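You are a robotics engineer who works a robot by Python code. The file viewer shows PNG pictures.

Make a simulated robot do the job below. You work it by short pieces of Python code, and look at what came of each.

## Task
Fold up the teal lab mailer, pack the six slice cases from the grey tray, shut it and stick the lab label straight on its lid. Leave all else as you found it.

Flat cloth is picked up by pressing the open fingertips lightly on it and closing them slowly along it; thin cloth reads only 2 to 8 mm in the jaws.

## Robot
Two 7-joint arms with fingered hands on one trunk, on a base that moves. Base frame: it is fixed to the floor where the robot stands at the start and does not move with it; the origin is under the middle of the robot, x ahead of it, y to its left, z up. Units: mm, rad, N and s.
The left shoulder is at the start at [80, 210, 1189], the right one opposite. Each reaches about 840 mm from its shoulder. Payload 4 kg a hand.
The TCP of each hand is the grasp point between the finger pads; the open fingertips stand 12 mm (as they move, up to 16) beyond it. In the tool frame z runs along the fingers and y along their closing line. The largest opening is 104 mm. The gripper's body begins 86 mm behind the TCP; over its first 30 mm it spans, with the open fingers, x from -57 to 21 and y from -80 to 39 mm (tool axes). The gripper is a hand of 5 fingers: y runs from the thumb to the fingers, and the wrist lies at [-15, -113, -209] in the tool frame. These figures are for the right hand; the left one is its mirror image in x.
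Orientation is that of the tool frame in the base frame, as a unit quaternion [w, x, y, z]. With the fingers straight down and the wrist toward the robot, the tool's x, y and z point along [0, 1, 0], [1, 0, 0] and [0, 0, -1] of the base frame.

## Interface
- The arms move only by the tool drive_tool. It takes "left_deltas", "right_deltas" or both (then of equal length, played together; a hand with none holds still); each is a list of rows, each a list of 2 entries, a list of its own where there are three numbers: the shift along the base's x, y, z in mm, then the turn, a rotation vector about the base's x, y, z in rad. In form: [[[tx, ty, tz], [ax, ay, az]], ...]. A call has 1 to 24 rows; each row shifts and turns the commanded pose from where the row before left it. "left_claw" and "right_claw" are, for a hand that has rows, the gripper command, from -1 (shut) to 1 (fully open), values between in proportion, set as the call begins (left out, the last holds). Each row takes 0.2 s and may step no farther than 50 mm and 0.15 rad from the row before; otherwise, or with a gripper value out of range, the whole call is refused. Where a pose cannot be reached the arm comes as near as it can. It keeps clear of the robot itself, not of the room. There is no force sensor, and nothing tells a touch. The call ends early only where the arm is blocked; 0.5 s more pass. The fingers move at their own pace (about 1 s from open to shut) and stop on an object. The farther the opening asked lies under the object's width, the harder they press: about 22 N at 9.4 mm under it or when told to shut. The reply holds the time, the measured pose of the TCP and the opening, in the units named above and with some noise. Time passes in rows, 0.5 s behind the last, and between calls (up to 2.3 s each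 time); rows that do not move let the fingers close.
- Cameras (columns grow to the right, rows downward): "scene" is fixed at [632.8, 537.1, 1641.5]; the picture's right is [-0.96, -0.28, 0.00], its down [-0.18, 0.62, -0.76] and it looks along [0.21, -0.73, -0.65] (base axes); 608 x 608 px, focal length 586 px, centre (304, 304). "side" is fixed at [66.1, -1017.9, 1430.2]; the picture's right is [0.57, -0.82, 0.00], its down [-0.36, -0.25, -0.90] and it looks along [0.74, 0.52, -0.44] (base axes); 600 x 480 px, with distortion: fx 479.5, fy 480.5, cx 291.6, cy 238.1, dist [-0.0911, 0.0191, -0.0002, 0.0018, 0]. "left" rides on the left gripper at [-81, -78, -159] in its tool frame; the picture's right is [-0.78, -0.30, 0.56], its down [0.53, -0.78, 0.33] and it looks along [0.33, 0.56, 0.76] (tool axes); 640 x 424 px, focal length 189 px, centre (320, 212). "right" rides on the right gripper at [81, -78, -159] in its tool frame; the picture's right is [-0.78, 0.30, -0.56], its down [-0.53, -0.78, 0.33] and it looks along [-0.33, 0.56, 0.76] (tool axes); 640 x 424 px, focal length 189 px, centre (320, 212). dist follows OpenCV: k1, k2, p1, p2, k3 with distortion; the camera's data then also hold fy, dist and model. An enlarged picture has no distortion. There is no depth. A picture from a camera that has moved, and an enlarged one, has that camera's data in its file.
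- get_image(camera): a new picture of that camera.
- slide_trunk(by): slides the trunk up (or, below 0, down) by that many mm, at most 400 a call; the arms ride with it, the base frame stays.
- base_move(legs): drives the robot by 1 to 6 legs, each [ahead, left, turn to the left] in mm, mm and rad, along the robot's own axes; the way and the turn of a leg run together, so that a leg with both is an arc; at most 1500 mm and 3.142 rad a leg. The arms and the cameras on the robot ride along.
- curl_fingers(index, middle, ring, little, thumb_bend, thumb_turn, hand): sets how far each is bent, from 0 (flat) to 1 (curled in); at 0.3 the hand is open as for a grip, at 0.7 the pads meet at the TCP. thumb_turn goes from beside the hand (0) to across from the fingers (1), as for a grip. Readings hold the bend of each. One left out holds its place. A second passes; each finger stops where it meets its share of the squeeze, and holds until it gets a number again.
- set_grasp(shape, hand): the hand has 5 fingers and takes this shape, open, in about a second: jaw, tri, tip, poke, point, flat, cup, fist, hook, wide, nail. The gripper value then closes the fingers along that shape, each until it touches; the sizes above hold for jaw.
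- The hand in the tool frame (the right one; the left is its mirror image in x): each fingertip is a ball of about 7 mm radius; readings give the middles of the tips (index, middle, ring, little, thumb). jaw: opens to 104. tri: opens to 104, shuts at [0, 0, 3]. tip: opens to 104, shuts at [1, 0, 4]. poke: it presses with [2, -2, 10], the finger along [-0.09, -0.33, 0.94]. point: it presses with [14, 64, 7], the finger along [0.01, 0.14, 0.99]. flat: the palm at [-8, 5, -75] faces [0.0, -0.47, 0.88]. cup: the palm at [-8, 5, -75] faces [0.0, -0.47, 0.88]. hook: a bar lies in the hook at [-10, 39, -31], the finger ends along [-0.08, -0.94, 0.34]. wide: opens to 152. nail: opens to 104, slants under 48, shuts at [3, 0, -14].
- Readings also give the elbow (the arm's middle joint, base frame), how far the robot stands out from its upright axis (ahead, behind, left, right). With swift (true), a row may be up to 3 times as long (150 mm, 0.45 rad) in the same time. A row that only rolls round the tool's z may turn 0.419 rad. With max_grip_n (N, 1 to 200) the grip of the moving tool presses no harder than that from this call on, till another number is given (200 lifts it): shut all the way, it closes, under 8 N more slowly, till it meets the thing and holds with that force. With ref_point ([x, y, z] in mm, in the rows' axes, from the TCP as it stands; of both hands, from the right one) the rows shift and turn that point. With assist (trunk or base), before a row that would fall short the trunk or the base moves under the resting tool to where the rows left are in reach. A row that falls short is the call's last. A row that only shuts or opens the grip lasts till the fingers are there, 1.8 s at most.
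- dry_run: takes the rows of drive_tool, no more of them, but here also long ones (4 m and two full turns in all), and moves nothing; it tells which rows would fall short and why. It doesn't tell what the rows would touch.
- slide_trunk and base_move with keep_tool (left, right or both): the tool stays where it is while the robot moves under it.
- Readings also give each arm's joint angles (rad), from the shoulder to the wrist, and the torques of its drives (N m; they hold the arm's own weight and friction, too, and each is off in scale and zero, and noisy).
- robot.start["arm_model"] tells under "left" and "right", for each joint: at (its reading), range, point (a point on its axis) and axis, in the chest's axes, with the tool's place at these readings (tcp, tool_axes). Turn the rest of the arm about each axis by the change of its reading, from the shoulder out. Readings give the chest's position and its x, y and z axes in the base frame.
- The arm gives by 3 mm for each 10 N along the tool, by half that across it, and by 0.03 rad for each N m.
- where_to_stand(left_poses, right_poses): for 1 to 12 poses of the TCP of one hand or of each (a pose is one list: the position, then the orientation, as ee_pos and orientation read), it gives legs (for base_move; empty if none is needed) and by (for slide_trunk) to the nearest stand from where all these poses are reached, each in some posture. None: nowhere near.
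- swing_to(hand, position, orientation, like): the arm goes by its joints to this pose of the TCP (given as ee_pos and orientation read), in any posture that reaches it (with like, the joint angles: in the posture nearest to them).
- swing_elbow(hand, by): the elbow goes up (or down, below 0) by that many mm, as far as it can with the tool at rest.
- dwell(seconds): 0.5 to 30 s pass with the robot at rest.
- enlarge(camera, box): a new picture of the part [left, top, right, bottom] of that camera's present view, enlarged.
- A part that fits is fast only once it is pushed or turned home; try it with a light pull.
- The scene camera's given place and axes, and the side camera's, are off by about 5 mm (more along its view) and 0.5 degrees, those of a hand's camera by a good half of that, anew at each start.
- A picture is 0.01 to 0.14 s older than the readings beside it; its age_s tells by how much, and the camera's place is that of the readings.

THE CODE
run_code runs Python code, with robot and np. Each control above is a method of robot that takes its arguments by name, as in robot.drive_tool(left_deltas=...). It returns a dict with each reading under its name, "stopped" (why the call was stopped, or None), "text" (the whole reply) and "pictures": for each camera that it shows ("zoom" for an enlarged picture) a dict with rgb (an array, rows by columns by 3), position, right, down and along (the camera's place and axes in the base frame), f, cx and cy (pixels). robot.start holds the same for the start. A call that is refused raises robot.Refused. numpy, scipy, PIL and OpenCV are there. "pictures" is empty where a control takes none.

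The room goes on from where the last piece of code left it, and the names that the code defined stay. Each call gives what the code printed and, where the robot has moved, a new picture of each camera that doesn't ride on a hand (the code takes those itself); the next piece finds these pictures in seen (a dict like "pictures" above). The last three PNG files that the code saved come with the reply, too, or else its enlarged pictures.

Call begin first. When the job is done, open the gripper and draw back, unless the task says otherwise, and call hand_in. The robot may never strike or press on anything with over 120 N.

Request:
begin()

```text
The code runs in /workdir/runs/start0.
clock: 0.0
left_ee_pos: [551.7, 151.8, 1066.9]
left_orientation: [0.0, 0.707, 0.707, 0.0]
left_gripper_width: 103.7
left_shape: jaw
left_bend: [0.3, 0.3, 0.3, 0.3, 0.3, 0.97]
left_fingertips: [[-6.1, 58.4, 3.2], [11.3, 59.3, 3.8], [28.5, 60.1, 0.4], [43.4, 57.1, -18.7], [-0.8, -58.8, 1.4]]
left_joint angles: [-0.113, 0.972, -0.007, 1.688, -0.073, -2.016, 0.065]
left_joint torques: [0.11, 11.53, -0.88, 6.68, 0.18, 0.6, 0.01]
left_elbow: [312.3, 184.0, 1002.5]
right_ee_pos: [523.7, -228.8, 987.6]
right_orientation: [-0.001, 0.707, 0.708, 0.0]
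right_gripper_width: 103.5
right_shape: jaw
right_bend: [0.3, 0.3, 0.3, 0.3, 0.3, 0.97]
right_fingertips: [[6.2, 58.8, 2.5], [-10.8, 58.9, 4.4], [-27.5, 59.3, 0.0], [-43.4, 57.4, -19.5], [0.7, -58.4, 1.8]]
right_joint angles: [-0.045, 0.681, 0.187, 1.85, -0.035, -1.878, -0.161]
right_joint torques: [0.62, 11.28, 0.67, 3.76, 0.19, 0.98, 0.07]
right_elbow: [254.3, -201.6, 943.7]
trunk travel left (down, up): [-564.0, 276.0]
robot x, y, heading: [1.5, 0.0, 0.002]
stands out: [628.0, 270.0, 281.0, 292.0]
chest position: [3.8, -0.9, 1188.5]
chest axes: [[1.0, 0.0, -0.0029], [0.0, 1.0, 0.0002], [0.0029, -0.0002, 1.0]]
at 0 s; pictures: scene, side
```

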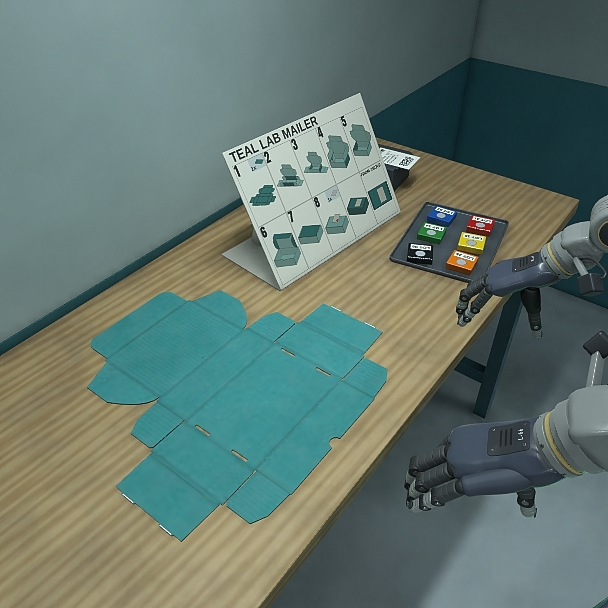

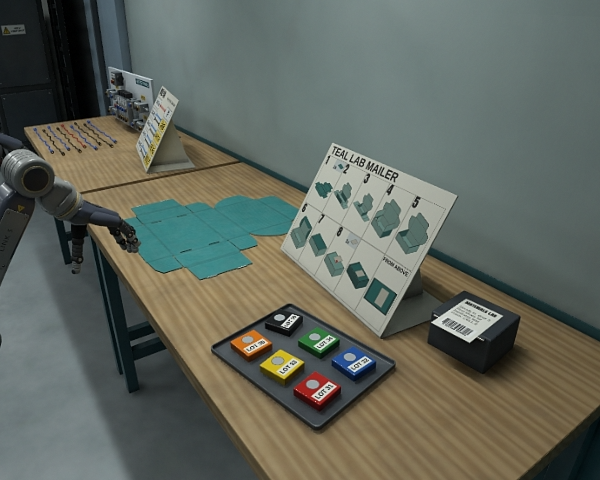

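```python
from PIL import Image
import time
def save(p,name):
    Image.fromarray(p['rgb'] if isinstance(p,dict) else p).save(name)
r=robot.enlarge(camera='scene',box=[215,85,410,295]); save(r['pictures']['zoom'],'a.png'); print(r['text'])
r=robot.enlarge(camera='side',box=[275,135,465,345]); save(r['pictures']['zoom'],'b.png')
r=robot.enlarge(camera='scene',box=[75,270,405,560]); save(r['pictures']['zoom'],'c.png')
print({k:v for k,v in r['pictures']['zoom'].items() if k!='rgb'}, r['pictures']['zoom']['rgb'].shape)
print(robot.start.keys()); print(robot.start['arm_model'])
```

```text
2.89 times; it has an f, cx and cy of its own
{'position': array([ 632.8,  537.1, 1641.5]), 'right': array([-0.9592, -0.2827,  0.    ]), 'down': array([-0.184 ,  0.6246, -0.759 ]), 'along': array([ 0.2145, -0.728 , -0.6511]), 'f': 1078.6, 'cx': 421.9, 'cy': 99.5, 'age_s': 0.068} (608, 608, 3)
dict_keys(['stopped', 'text', 'clock', 'left_ee_pos', 'left_orientation', 'left_gripper_width', 'left_shape', 'left_bend', 'left_fingertips', 'left_joint angles', 'left_joint torques', 'left_elbow', 'right_ee_pos', 'right_orientation', 'right_gripper_width', 'right_shape', 'right_bend', 'right_fingertips', 'right_joint angles', 'right_joint torques', 'right_elbow', 'trunk travel left (down, up)', 'robot x, y, heading', 'stands out', 'chest position', 'chest axes', 'pictures', 'arm_model'])
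{'left': {'at': [-0.11275, 0.97232, -0.00646, 1.68861, -0.07295, -2.01586, 0.06493], 'range': [[-1.8675, 1.8675], [-1.15192, 2.16421], [-2.56563, 2.56563], [0.03491, 2.56563], [-2.86234, 2.86234], [-2.00713, 2.00713], [-3.00197, 3.00197]], 'point': [[76.3, 210.2, 70.3], [76.5, 210.2, 0.3], [150.6, 201.8, -50.2], [312.2, 183.7, -184.6], [338.3, 180.1, -90.1], [431.4, 168.2, 91.0], [473.8, 168.2, 35.3]], 'axis': [[-0.0029, 0.0002, 1.0], [-0.1126, -0.9936, -0.0002], [-0.8226, 0.0931, 0.561], [-0.1162, -0.9932, -0.0056], [-0.4561, 0.0584, -0.888], [-0.0516, -0.9979, -0.0391], [-0.6055, 0.0002, 0.7958]], 'slides': [False, False, False, False, False, False, False], 'tcp': [545.8, 153.1, -117.7], 'tool_axes': [[0.0, 1.0, -0.0002], [1.0, 0.0, 0.0047], [0.0047, -0.0002, -1.0]]}, 'right': {'at': [-0.04503, 0.68015, 0.18623, 1.85075, -0.03491, -1.87797, -0.16074], 'range': [[-1.8675, 1.8675], [-1.15192, 2.16421], [-2.56563, 2.56563], [0.03491, 2.56563], [-2.86234, 2.86234], [-2.00713, 2.00713], [-3.00197, 3.00197]], 'point': [[76.3, -209.8, 70.4], [76.5, -209.8, 0.4], [133.3, -207.3, -69.4], [250.3, -198.3, -244.7], [288.2, -212.7, -155.4], [403.6, -243.7, 9.9], [446.0, -243.8, -45.8]], 'axis': [[0.0029, -0.0002, -1.0], [0.0451, -0.999, 0.0003], [0.6306, 0.0282, -0.7756], [-0.0991, -0.9882, -0.1166], [0.5656, -0.1523, 0.8105], [-0.1276, -0.9871, -0.0965], [0.6057, -0.0005, -0.7957]], 'slides': [False, False, False, False, False, False, False], 'tcp': [518.1, -228.9, -198.8], 'tool_axes': [[0.0003, 1.0, -0.0004], [1.0, -0.0003, 0.0048], [0.0048, -0.0004, -1.0]]}}
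at 0 s; pictures: a.png, b.png, c.png
```

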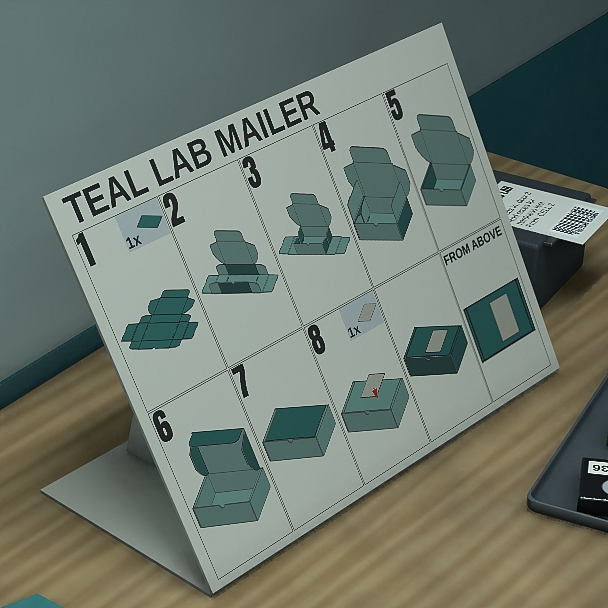

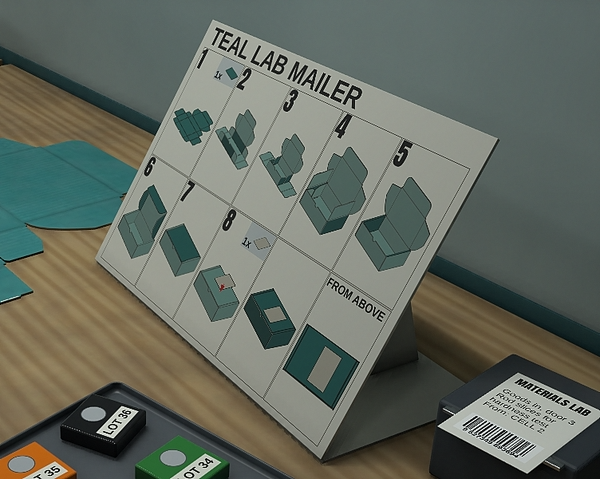

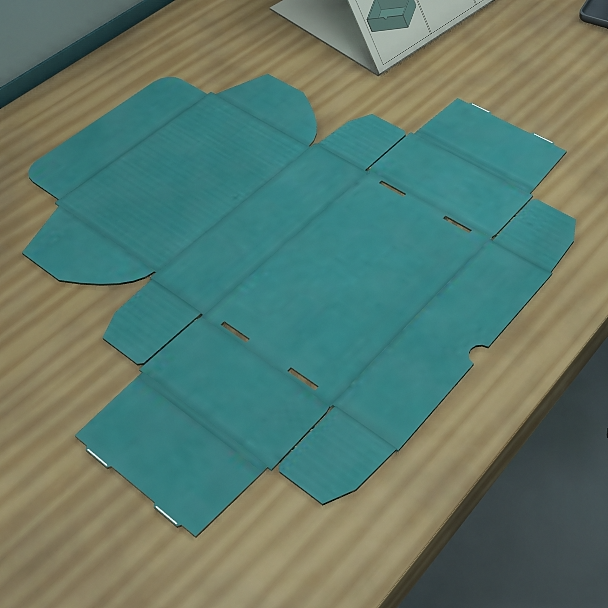

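```python
r=robot.enlarge(camera='scene',box=[240,140,335,225]); save(r['pictures']['zoom'],'a.png'); print(r['text'])
r=robot.enlarge(camera='scene',box=[300,110,395,195]); save(r['pictures']['zoom'],'b.png')
r=robot.enlarge(camera='scene',box=[260,180,360,280]); save(r['pictures']['zoom'],'c.png')
```

```text
6.40 times; it has an f, cx and cy of its own
at 0 s; pictures: a.png, b.png, c.png
```

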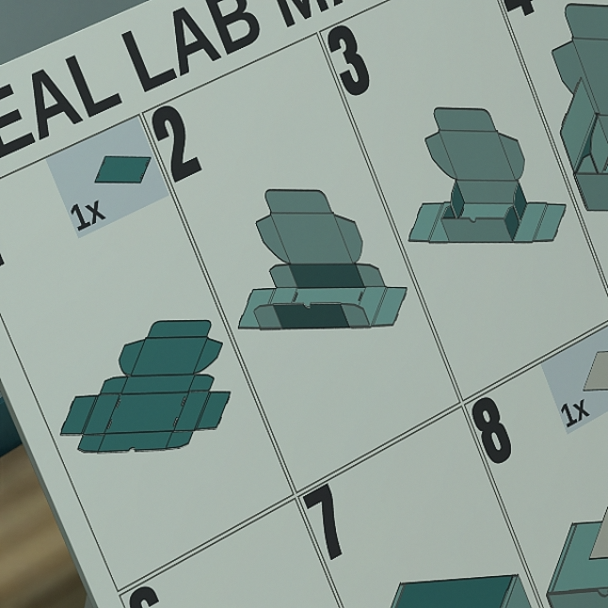

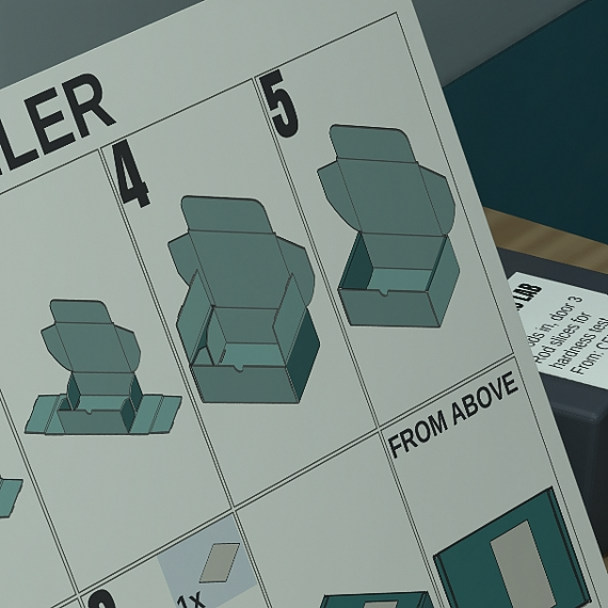

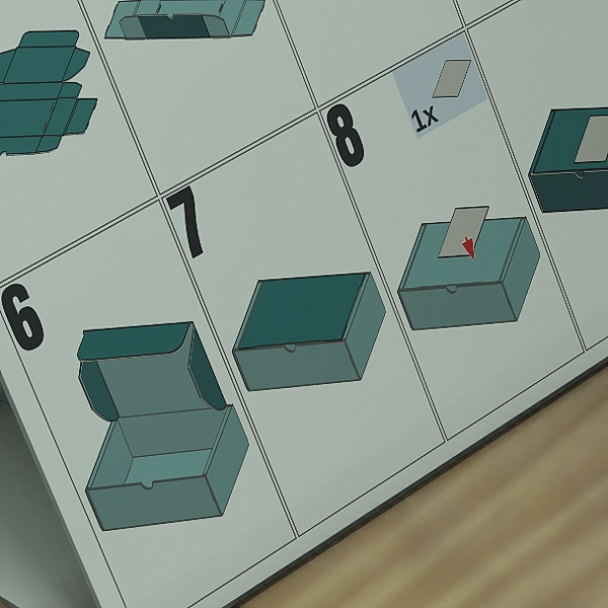

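```python
r=robot.enlarge(camera='side',box=[330,175,440,265]); save(r['pictures']['zoom'],'a.png'); print(r['text'])
r=robot.enlarge(camera='side',box=[420,280,530,380]); save(r['pictures']['zoom'],'b.png')
r=robot.enlarge(camera='side',box=[200,290,410,440]); save(r['pictures']['zoom'],'c.png')
```

```text
5.28 times; it has an f, cx and cy of its own
at 0 s; pictures: a.png, b.png, c.png
```

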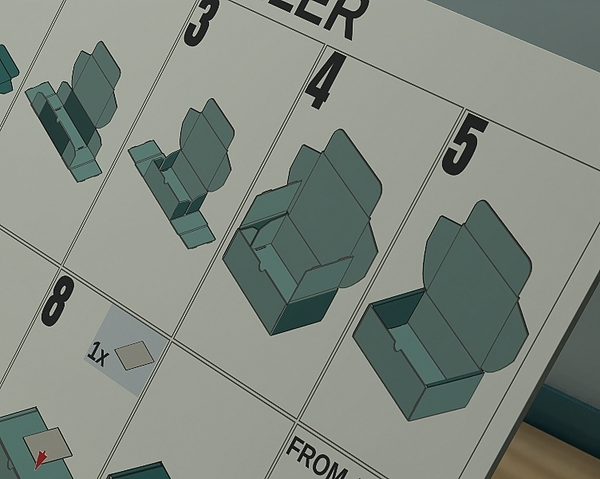

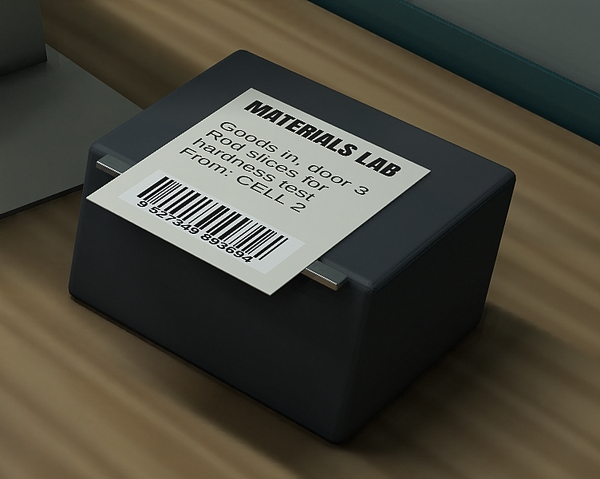

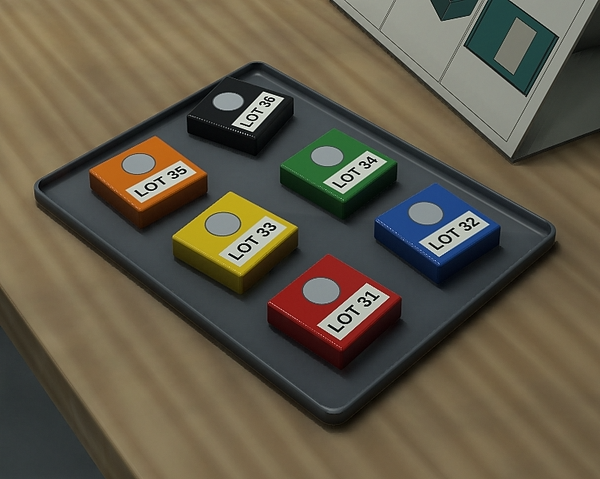

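```python
import cv2
def ray(p,u,v):
    d=np.array(p['along'])+np.array(p['right'])*(u-p['cx'])/p['f']+np.array(p['down'])*(v-p['cy'])/p.get('fy',p['f'])
    return np.array(p['position'],float),d/np.linalg.norm(d)
def onz(p,u,v,z):
    o,d=ray(p,u,v); return o+d*(z-o[2])/d[2]
def proj(p,X):
    X=np.array(X,float)-np.array(p['position'])
    a=X@np.array(p['along'])
    return np.stack([p['cx']+p['f']*(X@np.array(p['right']))/a,p['cy']+p.get('fy',p['f'])*(X@np.array(p['down']))/a],-1)
def tri(*obs):
    A=np.zeros((3,3));b=np.zeros(3);rs=[]
    for p,u,v in obs:
        o,d=ray(p,u,v);M=np.eye(3)-np.outer(d,d);A+=M;b+=M@o;rs.append((o,M))
    X=np.linalg.solve(A,b)
    return X.round(1),[round(float(np.linalg.norm(M@(X-o))),1) for o,M in rs]
def zoom(cam,box,name=None):
    p=robot.enlarge(camera=cam,box=box)['pictures']['zoom']
    if name: save(p,name)
    return p
def img(cam,name=None):
    p=robot.get_image(camera=cam)['pictures'][cam]
    if name: save(p,name)
    return p
S0=zoom('scene',[75,270,405,560])
D0=zoom('side',[115,160,315,320],'a.png')
L0=img('left','b.png');R0=img('right','c.png')
print({k:v for k,v in L0.items() if k!='rgb'})
print({k:v for k,v in D0.items() if k!='rgb'})
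```

```text
{'position': array([ 475.4,   71.5, 1227.9]), 'right': array([-0.2971, -0.7767, -0.5553]), 'down': array([-0.7777,  0.5343, -0.3313]), 'along': array([ 0.554 ,  0.3334, -0.7628]), 'f': 188.7, 'cx': 320.0, 'cy': 212.0, 'age_s': 0.048}
{'position': array([   66.1, -1017.9,  1430.2]), 'right': array([ 0.5747, -0.8184,  0.    ]), 'down': array([-0.3576, -0.2511, -0.8995]), 'along': array([ 0.7361,  0.5169, -0.4369]), 'f': 1414.4, 'cx': 530.4, 'cy': 233.4, 'age_s': 0.088}
at 0 s; pictures: a.png, b.png, c.png
```

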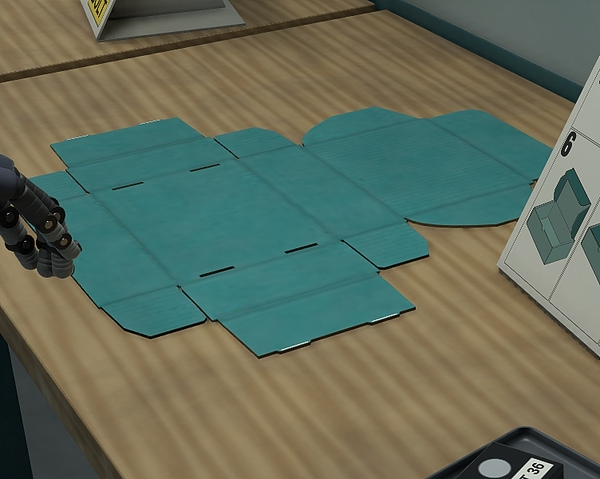

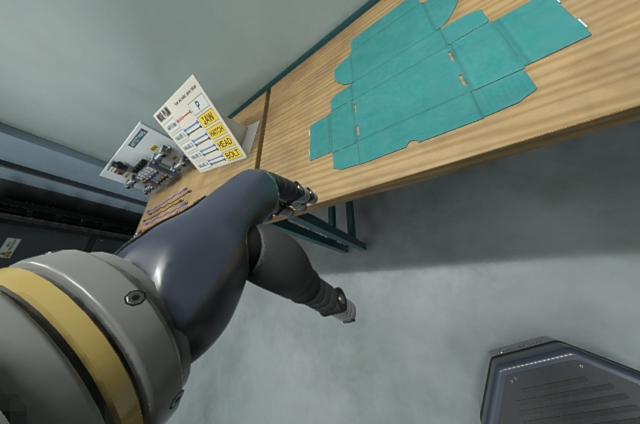

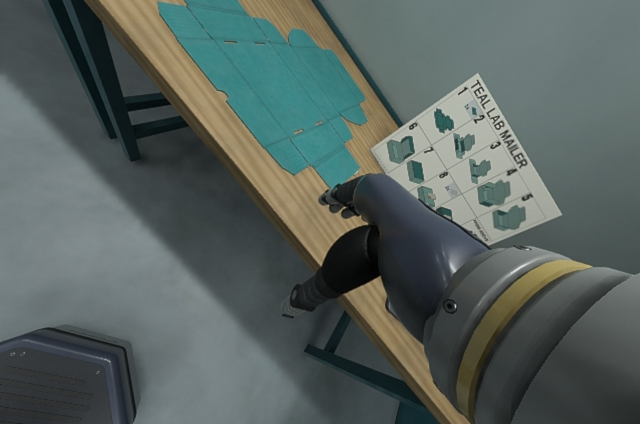

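```python
pairs={'Rf':((566,152),(258,356)),'Rb':((458,98),(415,308)),'Lf':((196,536),(51,144)),'Lb':((76,438),(177,118)),
'sRf':((457,223),(217,271)),'sRb':((393,188),(301,248)),'sLf':((303,378),(128,186)),'sLb':((235,331),(204,167))}
for k,(a,b) in pairs.items(): print(k,tri((S0,*a),(D0,*b)))
ZL=zoom('left',[295,0,605,180],'a.png'); ZR=zoom('right',[150,0,380,195],'b.png')
print(ZL['rgb'].shape)
```

```text
Rf (array([ 721.3, -297.2,  861.6]), [0.9, 0.9])
Rb (array([ 852.1, -348.7,  861.9]), [0.3, 0.3])
Lf (array([911.4, 197.5, 859.9]), [0.6, 0.6])
Lb (array([1042.4,  148.1,  858.6]), [0.8, 0.8])
sRf (array([ 804.2, -165.8,  862.4]), [0.2, 0.2])
sRb (array([ 879.1, -194.4,  862.2]), [0.5, 0.5])
sLf (array([884.3,  43.4, 860.8]), [0.1, 0.1])
sLb (array([959.4,  15.3, 862. ]), [0.2, 0.2])
(424, 640, 3)
at 0 s; pictures: a.png, b.png
```

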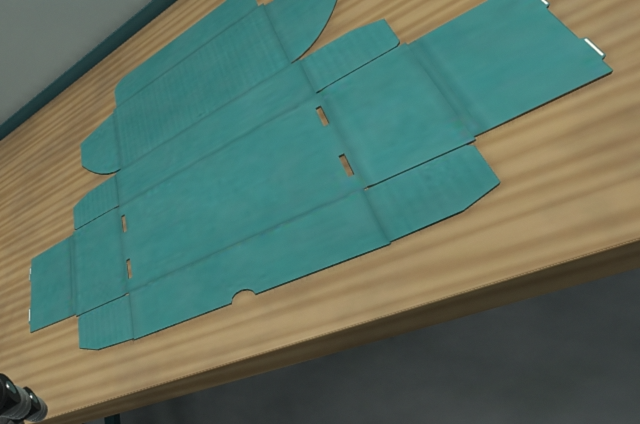

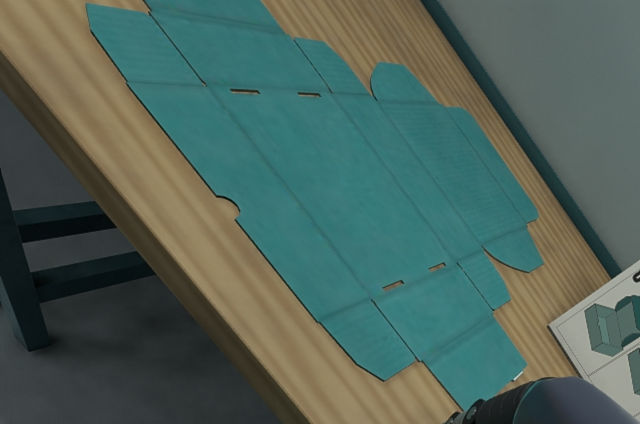

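```python
from PIL import ImageDraw
def ortho(p,c,ang,z,ext=(-350,350,-350,350),s=1.4,grid=50,name=None):
    # u: ahead (up in picture), v: left (left in picture)
    u0,u1,v0,v1=ext
    H=int((u1-u0)*s);W=int((v1-v0)*s)
    uu=u1-(np.arange(H)+.5)/s; vv=v1-(np.arange(W)+.5)/s
    U,V=np.meshgrid(uu,vv,indexing='ij')
    ca,sa=np.cos(ang),np.sin(ang)
    X=np.stack([c[0]+ca*U-sa*V,c[1]+sa*U+ca*V,np.full_like(U,z)],-1)
    m=proj(p,X).astype(np.float32)
    o=cv2.remap(p['rgb'],m[...,0]-.5,m[...,1]-.5,cv2.INTER_CUBIC)
    im=Image.fromarray(o);d=ImageDraw.Draw(im,'RGBA')
    if grid:
        for u in range(int(np.ceil(u0/grid))*grid,int(u1)+1,grid):
            d.line([(0,(u1-u)*s),(W,(u1-u)*s)],fill=(255,255,0,70));d.text((2,(u1-u)*s),str(u),fill=(255,255,0))
        for v in range(int(np.ceil(v0/grid))*grid,int(v1)+1,grid):
            d.line([((v1-v)*s,0),((v1-v)*s,H)],fill=(255,255,0,70));d.text(((v1-v)*s+2,2),str(v),fill=(255,255,0))
    if name: im.save(name)
    return im
c=np.mean([[804.2,-165.8],[879.1,-194.4],[884.3,43.4],[959.4,15.3]],0);ang=-np.arctan2(190.2,495.7)
print(c,np.degrees(ang))
ortho(S0,c,ang,861,ext=(-220,400,-320,320),s=1.6,name='a.png')
Sf=img('scene')
ortho(Sf,c,ang,858,ext=(-350,600,-1100,600),s=0.7,grid=100,name='b.png')
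```

```text
[881.75  -75.375] -20.991798996185913
at 0 s; pictures: a.png, b.png
```

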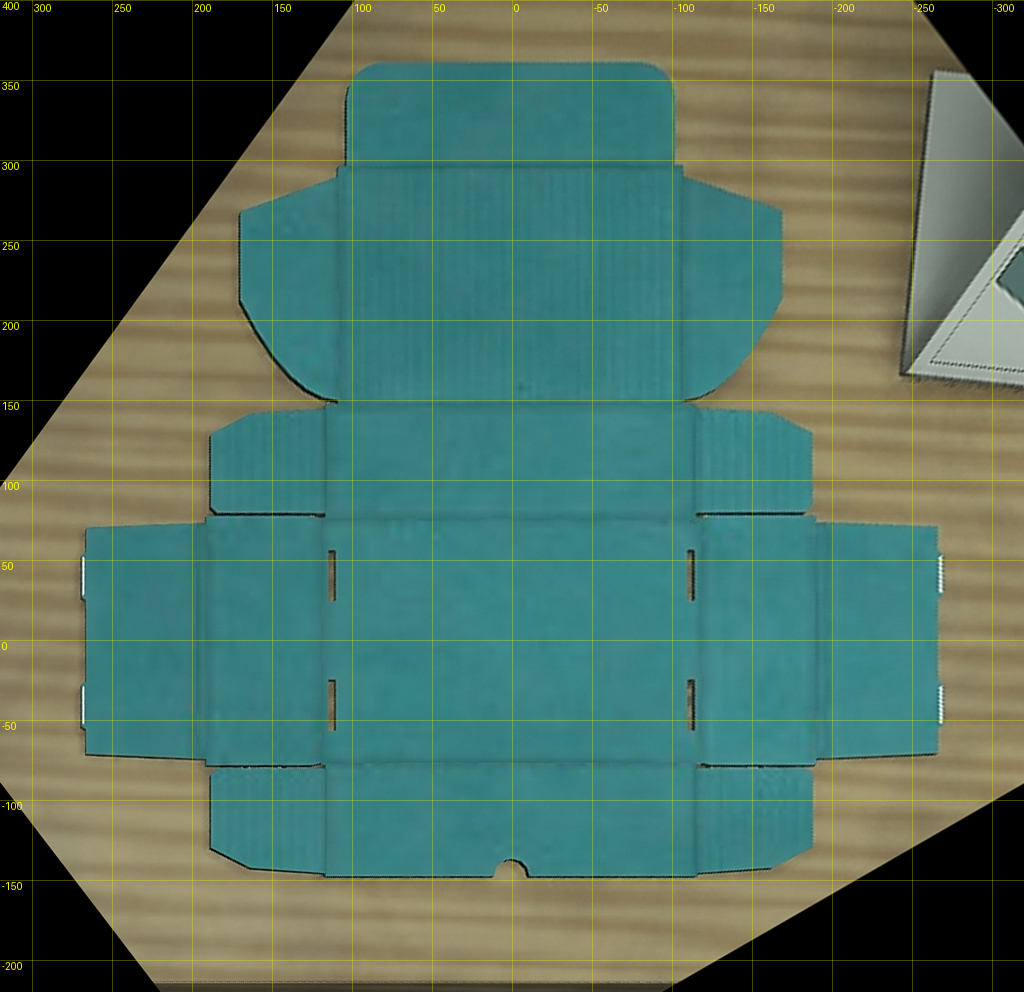

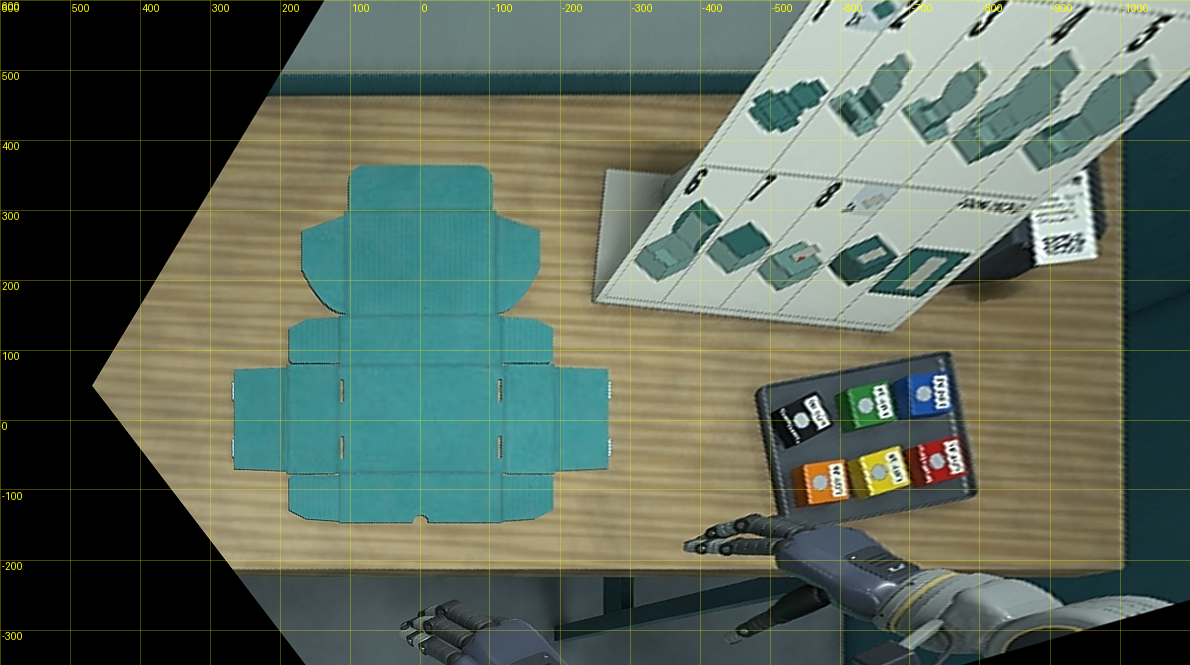

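```python
from scipy.spatial.transform import Rotation as Rot
C0=np.array([c[0],c[1],0.]);ANG=ang
RT=Rot.from_euler('z',ANG)
def W(p): return C0+RT.apply(np.array(p,float))
def T(p): return RT.inv().apply(np.array(p,float)-C0)
def q2R(q): return Rot.from_quat([q[1],q[2],q[3],q[0]])
def R2q(R): x,y,z,w=R.as_quat(); return [float(w),float(x),float(y),float(z)]
ST=dict(robot.start)
def upd(r):
    global ST
    ST.update({k:v for k,v in r.items() if k!='pictures'})
    if r.get('stopped'): print('STOPPED:',r['stopped'])
    return r
def pose(h): return T(ST[h+'_ee_pos']),RT.inv()*q2R(ST[h+'_orientation'])
def tips(h):
    p,R=pose(h); return p+R.apply(np.array(ST[h+'_fingertips']))
np.set_printoptions(suppress=True,precision=2,linewidth=160)
print('legs',T(onz(Sf,480,415,0)), T(onz(R0,133,160,0)),T(onz(R0,305,352,0)), 'base front',onz(L0,490,352,250),onz(R0,127,342,250))
r=upd(robot.slide_trunk(by=150)); print(r['text'])
tgt=W([-620,0,0]);print(tgt)
r=upd(robot.base_move(legs=[[float(tgt[0]),float(tgt[1]),0],[0,0,float(ANG)]])); print(r['text'])
```

```text
legs [-147.66 -936.73    0.  ] [-159.4   445.13    0.  ] [-164.69 -923.52    0.  ] base front [287.03  90.99 250.  ] [283.2  -96.36 250.  ]
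clock: 2.4
left_ee_pos: [552.9, 151.8, 1218.0]
left_orientation: [0.0, 0.707, 0.707, 0.0]
left_gripper_width: 103.7
left_shape: jaw
left_bend: [0.3, 0.3, 0.3, 0.3, 0.3, 0.97]
left_fingertips: [[-6.1, 58.4, 3.2], [11.3, 59.3, 3.8], [28.5, 60.1, 0.4], [43.4, 57.1, -18.7], [-0.8, -58.8, 1.4]]
left_joint angles: [-0.115, 0.972, -0.003, 1.688, -0.075, -2.016, 0.063]
left_joint torques: [0.01, 12.39, -0.99, 6.38, 0.13, 0.54, -0.03]
left_elbow: [314.7, 182.2, 1150.9]
right_ee_pos: [525.6, -229.8, 1136.7]
right_orientation: [-0.001, 0.707, 0.708, 0.0]
right_gripper_width: 103.5
right_shape: jaw
right_bend: [0.3, 0.3, 0.3, 0.3, 0.3, 0.97]
right_fingertips: [[6.2, 58.8, 2.5], [-10.8, 58.9, 4.4], [-27.5, 59.3, 0.0], [-43.4, 57.4, -19.5], [0.7, -58.4, 1.8]]
right_joint angles: [-0.047, 0.681, 0.187, 1.85, -0.037, -1.88, -0.159]
right_joint torques: [0.73, 11.59, 0.65, 3.63, 0.18, 0.91, 0.08]
right_elbow: [253.3, -196.2, 1095.4]
trunk travel left (down, up): [-714.0, 126.0]
robot x, y, heading: [1.5, 0.0, 0.002]
stands out: [629.0, 270.0, 281.0, 291.0]
chest position: [3.5, -0.6, 1338.3]
chest axes: [[1.0, 0.0, -0.003], [0.0, 1.0, 0.0002], [0.003, -0.0002, 1.0]]
[302.9  146.73   0.  ]
clock: 6.1
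left_ee_pos: [870.1, 105.1, 1217.0]
left_orientation: [-0.001, 0.819, 0.574, -0.001]
left_gripper_width: 103.7
left_shape: jaw
left_bend: [0.3, 0.3, 0.3, 0.3, 0.3, 0.97]
left_fingertips: [[-6.1, 58.4, 3.2], [11.3, 59.3, 3.8], [28.5, 60.1, 0.4], [43.4, 57.1, -18.7], [-0.8, -58.8, 1.4]]
left_joint angles: [-0.115, 0.974, -0.003, 1.689, -0.075, -2.018, 0.063]
left_joint torques: [-0.26, 12.16, -0.89, 6.92, 0.26, 0.64, -0.07]
left_elbow: [658.0, 212.3, 1154.3]
right_ee_pos: [713.1, -244.9, 1137.2]
right_orientation: [-0.001, 0.819, 0.574, -0.001]
right_gripper_width: 103.5
right_shape: jaw
right_bend: [0.3, 0.3, 0.3, 0.3, 0.3, 0.97]
right_fingertips: [[6.2, 58.8, 2.5], [-10.8, 58.9, 4.4], [-27.5, 59.3, 0.0], [-43.4, 57.4, -19.5], [0.7, -58.4, 1.8]]
right_joint angles: [-0.045, 0.682, 0.187, 1.85, -0.035, -1.88, -0.161]
right_joint torques: [0.61, 11.94, 0.81, 3.86, 0.11, 0.91, 0.07]
right_elbow: [468.8, -123.7, 1096.6]
trunk travel left (down, up): [-714.0, 126.0]
robot x, y, heading: [299.0, 154.2, -0.352]
stands out: [628.0, 270.0, 282.0, 291.0]
chest position: [302.3, 147.6, 1338.0]
chest axes: [[0.9399, -0.3415, -0.003], [0.3415, 0.9399, -0.0004], [0.0029, -0.0006, 1.0]]
at 6 s; pictures: scene, side
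```

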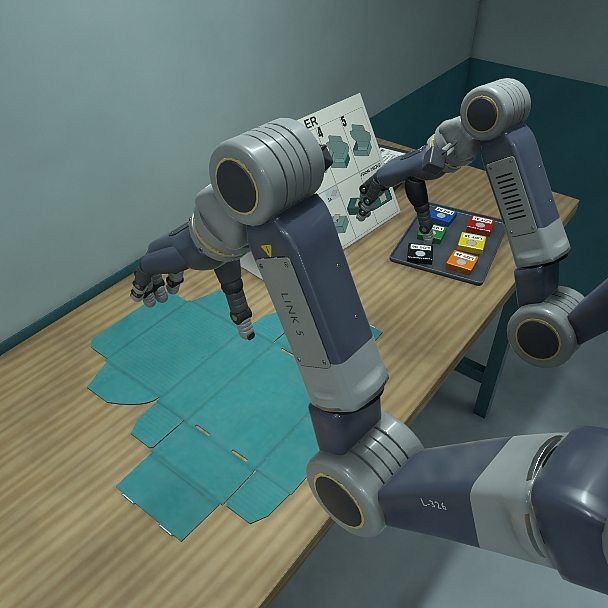

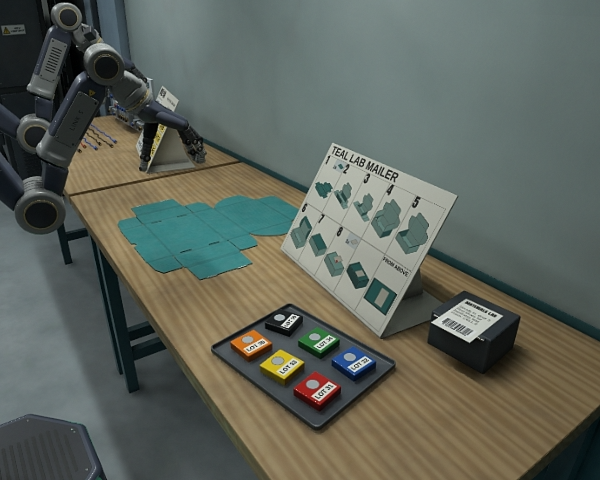

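```python
CMD={h:pose(h) for h in('left','right')}
RD=Rot.from_matrix(np.array([[0,1,0],[1,0,0],[0,0,-1.]]).T)  # fingers down, in table frame
def ori(yaw=0,pitch=0,roll=0):
    # yaw about up (deg, + left), pitch: fingers swing forward (deg), roll about the forward axis
    return Rot.from_euler('z',yaw,degrees=True)*Rot.from_euler('x',roll,degrees=True)*Rot.from_euler('y',-pitch,degrees=True)*RD
def interp(P0,P1,n):
    rv=(P1[1]*P0[1].inv()).as_rotvec()
    return [(P0[0]+(P1[0]-P0[0])*k/n,Rot.from_rotvec(rv*k/n)*P0[1]) for k in range(1,n+1)]
def nsteps(P0,P1,step,astep):
    return max(1,int(np.ceil(max(np.linalg.norm(P1[0]-P0[0])/step,(P1[1]*P0[1].inv()).magnitude()/astep))))
def rows(P0,seq):
    out=[]
    for P in seq:
        out.append([[float(x) for x in RT.apply(P[0]-P0[0])],[float(x) for x in RT.apply((P[1]*P0[1].inv()).as_rotvec())]]);P0=P
    return out
def build(left,right,step,astep):
    ws={h:([w] if isinstance(w,tuple) else list(w)) for h,w in(('left',left),('right',right)) if w is not None}
    n=max(len(w) for w in ws.values());seq={h:[] for h in ws};cur={h:CMD[h] for h in ws}
    for i in range(n):
        tg={}
        for h in ws:
            w=ws[h][min(i,len(ws[h])-1)]
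            tg[h]=(np.array(w[0],float),w[1] if w[1] is not None else cur[h][1])
        k=max(nsteps(cur[h],tg[h],step,astep) for h in ws)
        for h in ws: seq[h]+=interp(cur[h],tg[h],k);cur[h]=tg[h]
    return seq
def dry(left=None,right=None):
    seq=build(left,right,3000,3)
    r=robot.dry_run(**{h+'_deltas':rows(CMD[h],s) for h,s in seq.items()});print(r['text']);return r
def go(left=None,right=None,step=40,astep=0.13,quiet=False,**kw):
    seq=build(left,right,step,astep);N=len(next(iter(seq.values())))
    for i in range(0,N,24):
        a={h+'_deltas':rows(CMD[h],s[i:i+24]) for h,s in seq.items()}
        r=upd(robot.drive_tool(**a,**kw))
        for h,s in seq.items(): CMD[h]=s[i:i+24][-1]
        if r.get('stopped') or 'short' in r['text']:
            print(r['text'].split('clock')[0]); 
            for h in seq: CMD[h]=pose(h)
            print({h:pose(h)[0] for h in seq}); raise RuntimeError('stopped')
    if not quiet:
        for h in seq:
            p,R=pose(h);print(h,'at',p,'err',p-CMD[h][0],'aerr',np.degrees((R*CMD[h][1].inv()).as_rotvec()).round(1),'w',ST[h+'_gripper_width'])
    return r
def shape(h,s): return upd(robot.set_grasp(shape=s,hand=h))
def curl(h,**k): return upd(robot.curl_fingers(hand=h,**k))
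def claw(h,v,**kw): return upd(robot.drive_tool(**{h+'_deltas':[[[0,0,0],[0,0,0]]],h+'_claw':v},**kw))
def zat(cam,P,size,name=None):
    p=img(cam);u,v=proj(p,W(P));d=np.linalg.norm(W(P)-p['position']);s=size*p['f']/d/2
    Hh,Ww=p['rgb'].shape[:2]
    if cam=='side':
        x,y=(u-p['cx'])/p['f'],(v-p['cy'])/p['f'];r2=x*x+y*y;k=1-.0911*r2+.0191*r2*r2;u=p['cx']+x*k*p['f'];v=p['cy']+y*k*p['f']
    sx=s*Ww/Hh
    return zoom(cam,[int(max(0,u-sx)),int(max(0,v-s)),int(min(Ww,u+sx)),int(min(Hh,v+s))],name)
def mont(ps,name,cols=2):
    ims=[np.array(p['rgb'] if isinstance(p,dict) else p) for p in ps]
    h=max(i.shape[0] for i in ims);w=max(i.shape[1] for i in ims);rws=-(-len(ims)//cols)
    M=np.zeros((h*rws,w*cols,3),np.uint8)
    for k,i in enumerate(ims): M[k//cols*h:k//cols*h+i.shape[0],k%cols*w:k%cols*w+i.shape[1]]=i[...,:3]
    save(M,name)
r=go(left=([-120,260,1050],ori()),right=([-150,-230,1000],ori()))
print(r['text'])
ps=[]
for s in['jaw','nail','point','flat','poke','hook']:
    r=shape('right',s);print(s,ST['right_bend'],ST['right_fingertips'],ST['right_gripper_width'])
    ps.append(zat('side',[-150,-230,1070],260))
mont(ps,'a.png',3)
```

```text
left at [-121.07  259.85 1051.8 ] err [-1.07 -0.15  1.8 ] aerr [ 0.4 -0.   0.1] w 103.7
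right at [-151.78 -229.85 1000.5 ] err [-1.78  0.15  0.5 ] aerr [ 0.2 -0.1 -0.1] w 103.7
clock: 7.5
left_ee_pos: [861.8, 210.6, 1051.8]
left_orientation: [-0.002, 0.824, 0.567, 0.003]
left_gripper_width: 103.7
left_shape: jaw
left_bend: [0.3, 0.3, 0.3, 0.3, 0.3, 0.97]
left_fingertips: [[-6.1, 58.4, 3.2], [11.3, 59.3, 3.8], [28.5, 60.1, 0.4], [43.4, 57.1, -18.7], [-0.8, -58.8, 1.4]]
left_joint angles: [0.084, 0.407, 0.113, 1.855, 0.086, -1.623, -0.19]
left_joint torques: [0.22, 8.92, -0.86, 9.0, 0.45, 0.55, -0.12]
left_elbow: [540.7, 291.6, 1055.7]
right_ee_pos: [657.7, -235.6, 1000.5]
right_orientation: [0.0, 0.825, 0.566, 0.002]
right_gripper_width: 103.7
right_shape: jaw
right_bend: [0.3, 0.3, 0.3, 0.3, 0.3, 0.97]
right_fingertips: [[6.2, 58.8, 2.5], [-10.8, 58.9, 4.4], [-27.5, 59.3, 0.0], [-43.4, 57.4, -19.5], [0.7, -58.4, 1.8]]
right_joint angles: [-0.056, 0.168, 0.237, 1.943, 0.072, -1.464, -0.155]
right_joint torques: [0.63, 7.87, 1.36, 5.48, 0.15, 0.98, 0.05]
right_elbow: [333.6, -76.6, 1039.5]
left joints allow a turn about the tool's z of: [3.316, -3.491]
right joints allow a turn about the tool's z of: [3.491, -3.491]
trunk travel left (down, up): [-714.0, 126.0]
robot x, y, heading: [299.0, 154.2, -0.352]
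stands out: [585.0, 270.0, 312.0, 303.0]
chest position: [300.5, 149.5, 1338.6]
chest axes: [[0.9399, -0.3414, -0.0015], [0.3414, 0.9399, -0.0002], [0.0015, -0.0003, 1.0]]
jaw [0.3, 0.3, 0.3, 0.3, 0.3, 0.97] [[6.2, 58.8, 2.5], [-10.8, 58.9, 4.4], [-27.5, 59.3, 0.0], [-43.4, 57.4, -19.5], [0.7, -58.4, 1.8]] 103.7
nail [0.31, 0.9, 0.93, 0.92, 0.33, 0.97] [[0.0, 58.7, 2.0], [-8.2, -4.1, -43.2], [-24.7, -7.3, -51.9], [-36.1, -8.5, -55.3], [0.7, -58.4, 1.8]] 97.9
point [0.27, 0.96, 0.97, 0.97, 1.0, 0.6] [[14.1, 65.1, -0.4], [-10.2, -7.1, -51.8], [-25.3, -9.3, -58.8], [-38.7, -11.2, -62.9], [17.8, 33.1, -27.3]] 0.0
flat [0.03, 0.02, 0.09, 0.17, 0.75, 0.14] [[10.9, 92.8, -21.4], [-11.2, 102.5, -14.7], [-34.8, 88.1, -14.3], [-56.5, 64.4, -27.4], [41.7, 56.4, -46.7]] 95.9
poke [0.71, 0.9, 0.93, 0.93, 1.0, 0.87] [[3.7, -2.7, 2.2], [-8.8, -3.0, -43.1], [-24.5, -6.0, -52.7], [-38.0, -6.7, -57.1], [14.1, 3.9, -37.4]] 0.0
hook [0.58, 0.48, 0.54, 0.63, 0.76, 0.15] [[7.8, 34.4, -15.4], [-10.3, 41.4, -6.8], [-28.8, 34.5, -14.5], [-46.6, 24.9, -28.7], [49.1, 49.0, -41.5]] 39.6
at 15 s; pictures: scene, side, a.png
```

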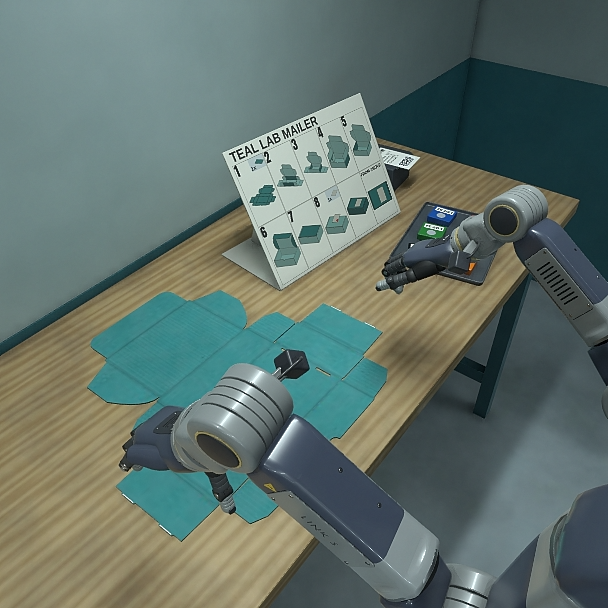

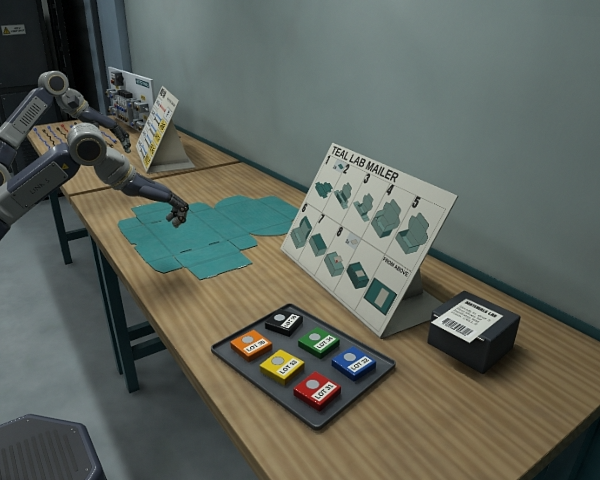

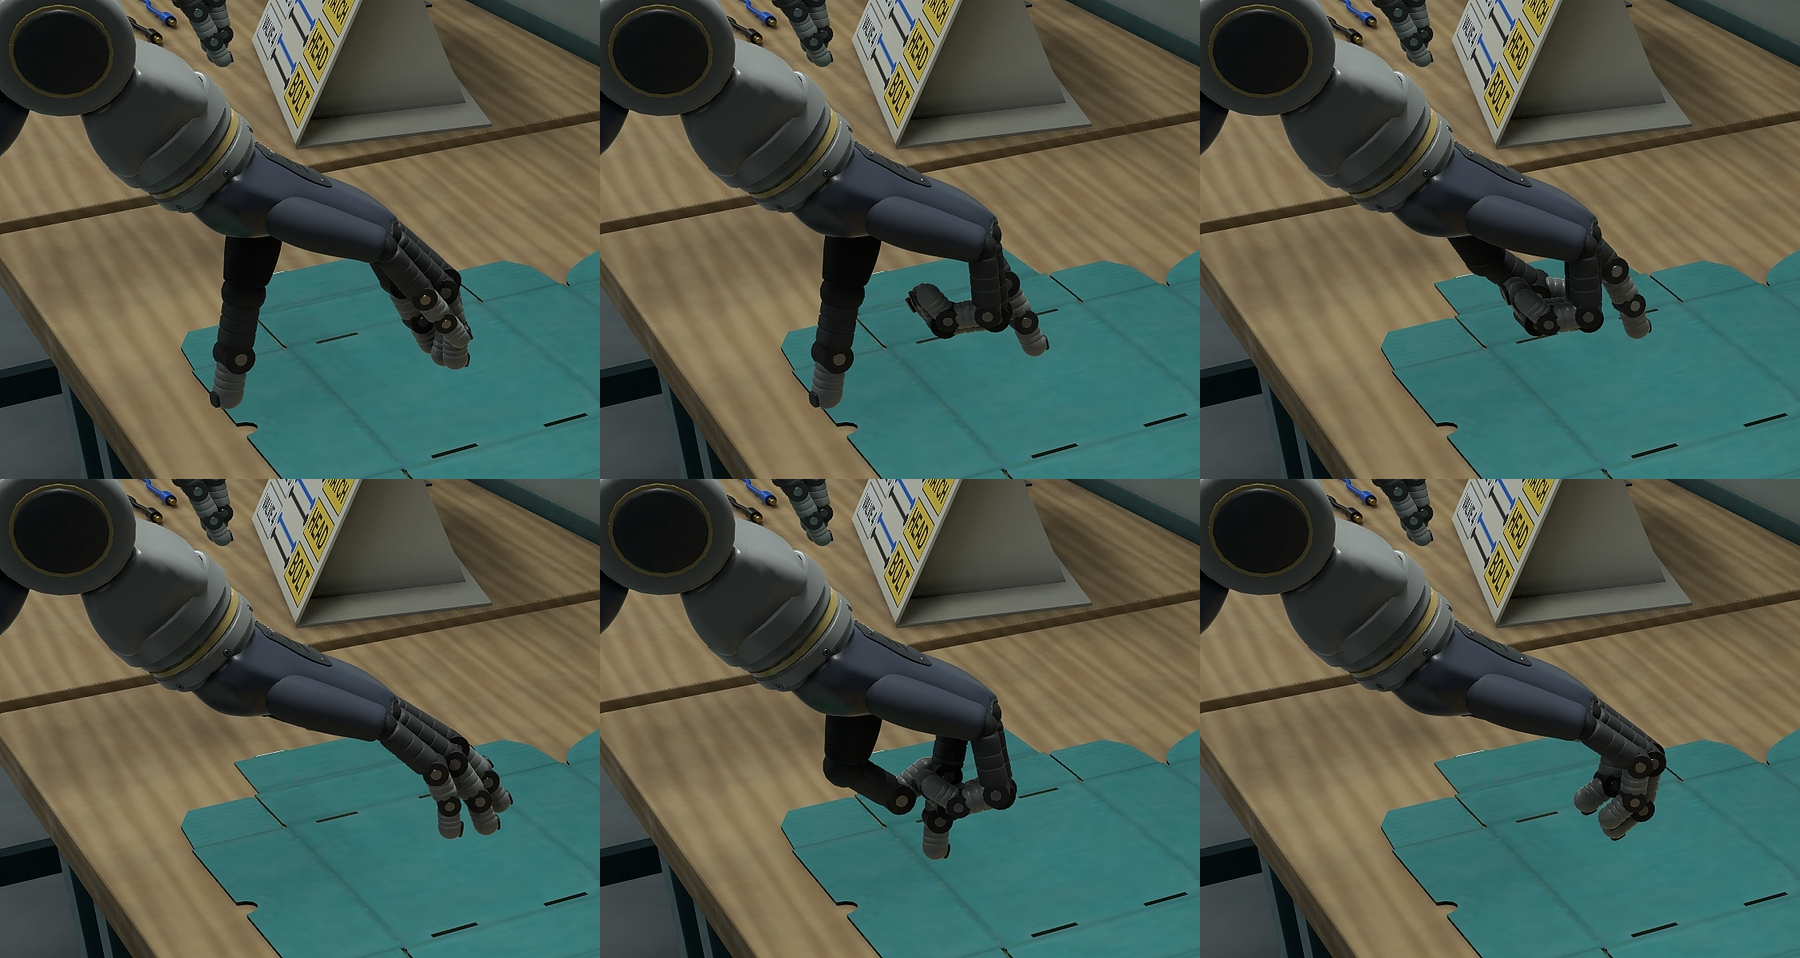

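```python
shape('right','nail');ps=[];qs=[]
for v in[0.2,-0.1,-0.5,-1]:
    claw('right',v);upd(robot.dwell(seconds=0.5));print(v,ST['right_bend'],ST['right_fingertips'][0],ST['right_fingertips'][4],ST['right_gripper_width'])
    ps.append(zat('side',[-150,-230,1020],150)); qs.append(zoom('right',[250,170,400,290]))
mont(ps,'a.png',2);mont(qs,'b.png',2)
shape('right','flat');upd(robot.dwell(seconds=1));print(ST['right_bend'],ST['right_fingertips'])
mont([zat('side',[-130,-230,1070],300),zat('scene',[-130,-230,1070],300),img('right'),img('left')],'c.png')
```

```text
0.2 [0.49, 0.93, 0.95, 0.96, 0.38, 1.0] [-0.1, 37.7, -2.7] [-0.5, -39.5, -4.1] 62.8
-0.1 [0.6, 0.93, 0.95, 0.96, 0.39, 1.0] [1.3, 30.9, -13.5] [0.4, -31.2, -15.2] 47.1
-0.5 [0.71, 0.93, 0.95, 0.96, 0.5, 1.0] [2.9, 20.1, -14.2] [2.1, -20.6, -14.7] 25.7
-1 [0.77, 0.96, 0.98, 0.99, 0.51, 1.0] [3.9, 3.2, -14.5] [2.2, -7.3, -14.6] 0.0
[0.0, 0.01, 0.0, 0.01, 0.71, 0.0] [[12.1, 95.7, -24.4], [-10.2, 106.1, -18.7], [-32.4, 97.3, -24.4], [-54.2, 74.1, -33.8], [40.0, 55.4, -47.6]]
at 26 s; pictures: scene, side, a.png, b.png, c.png
```

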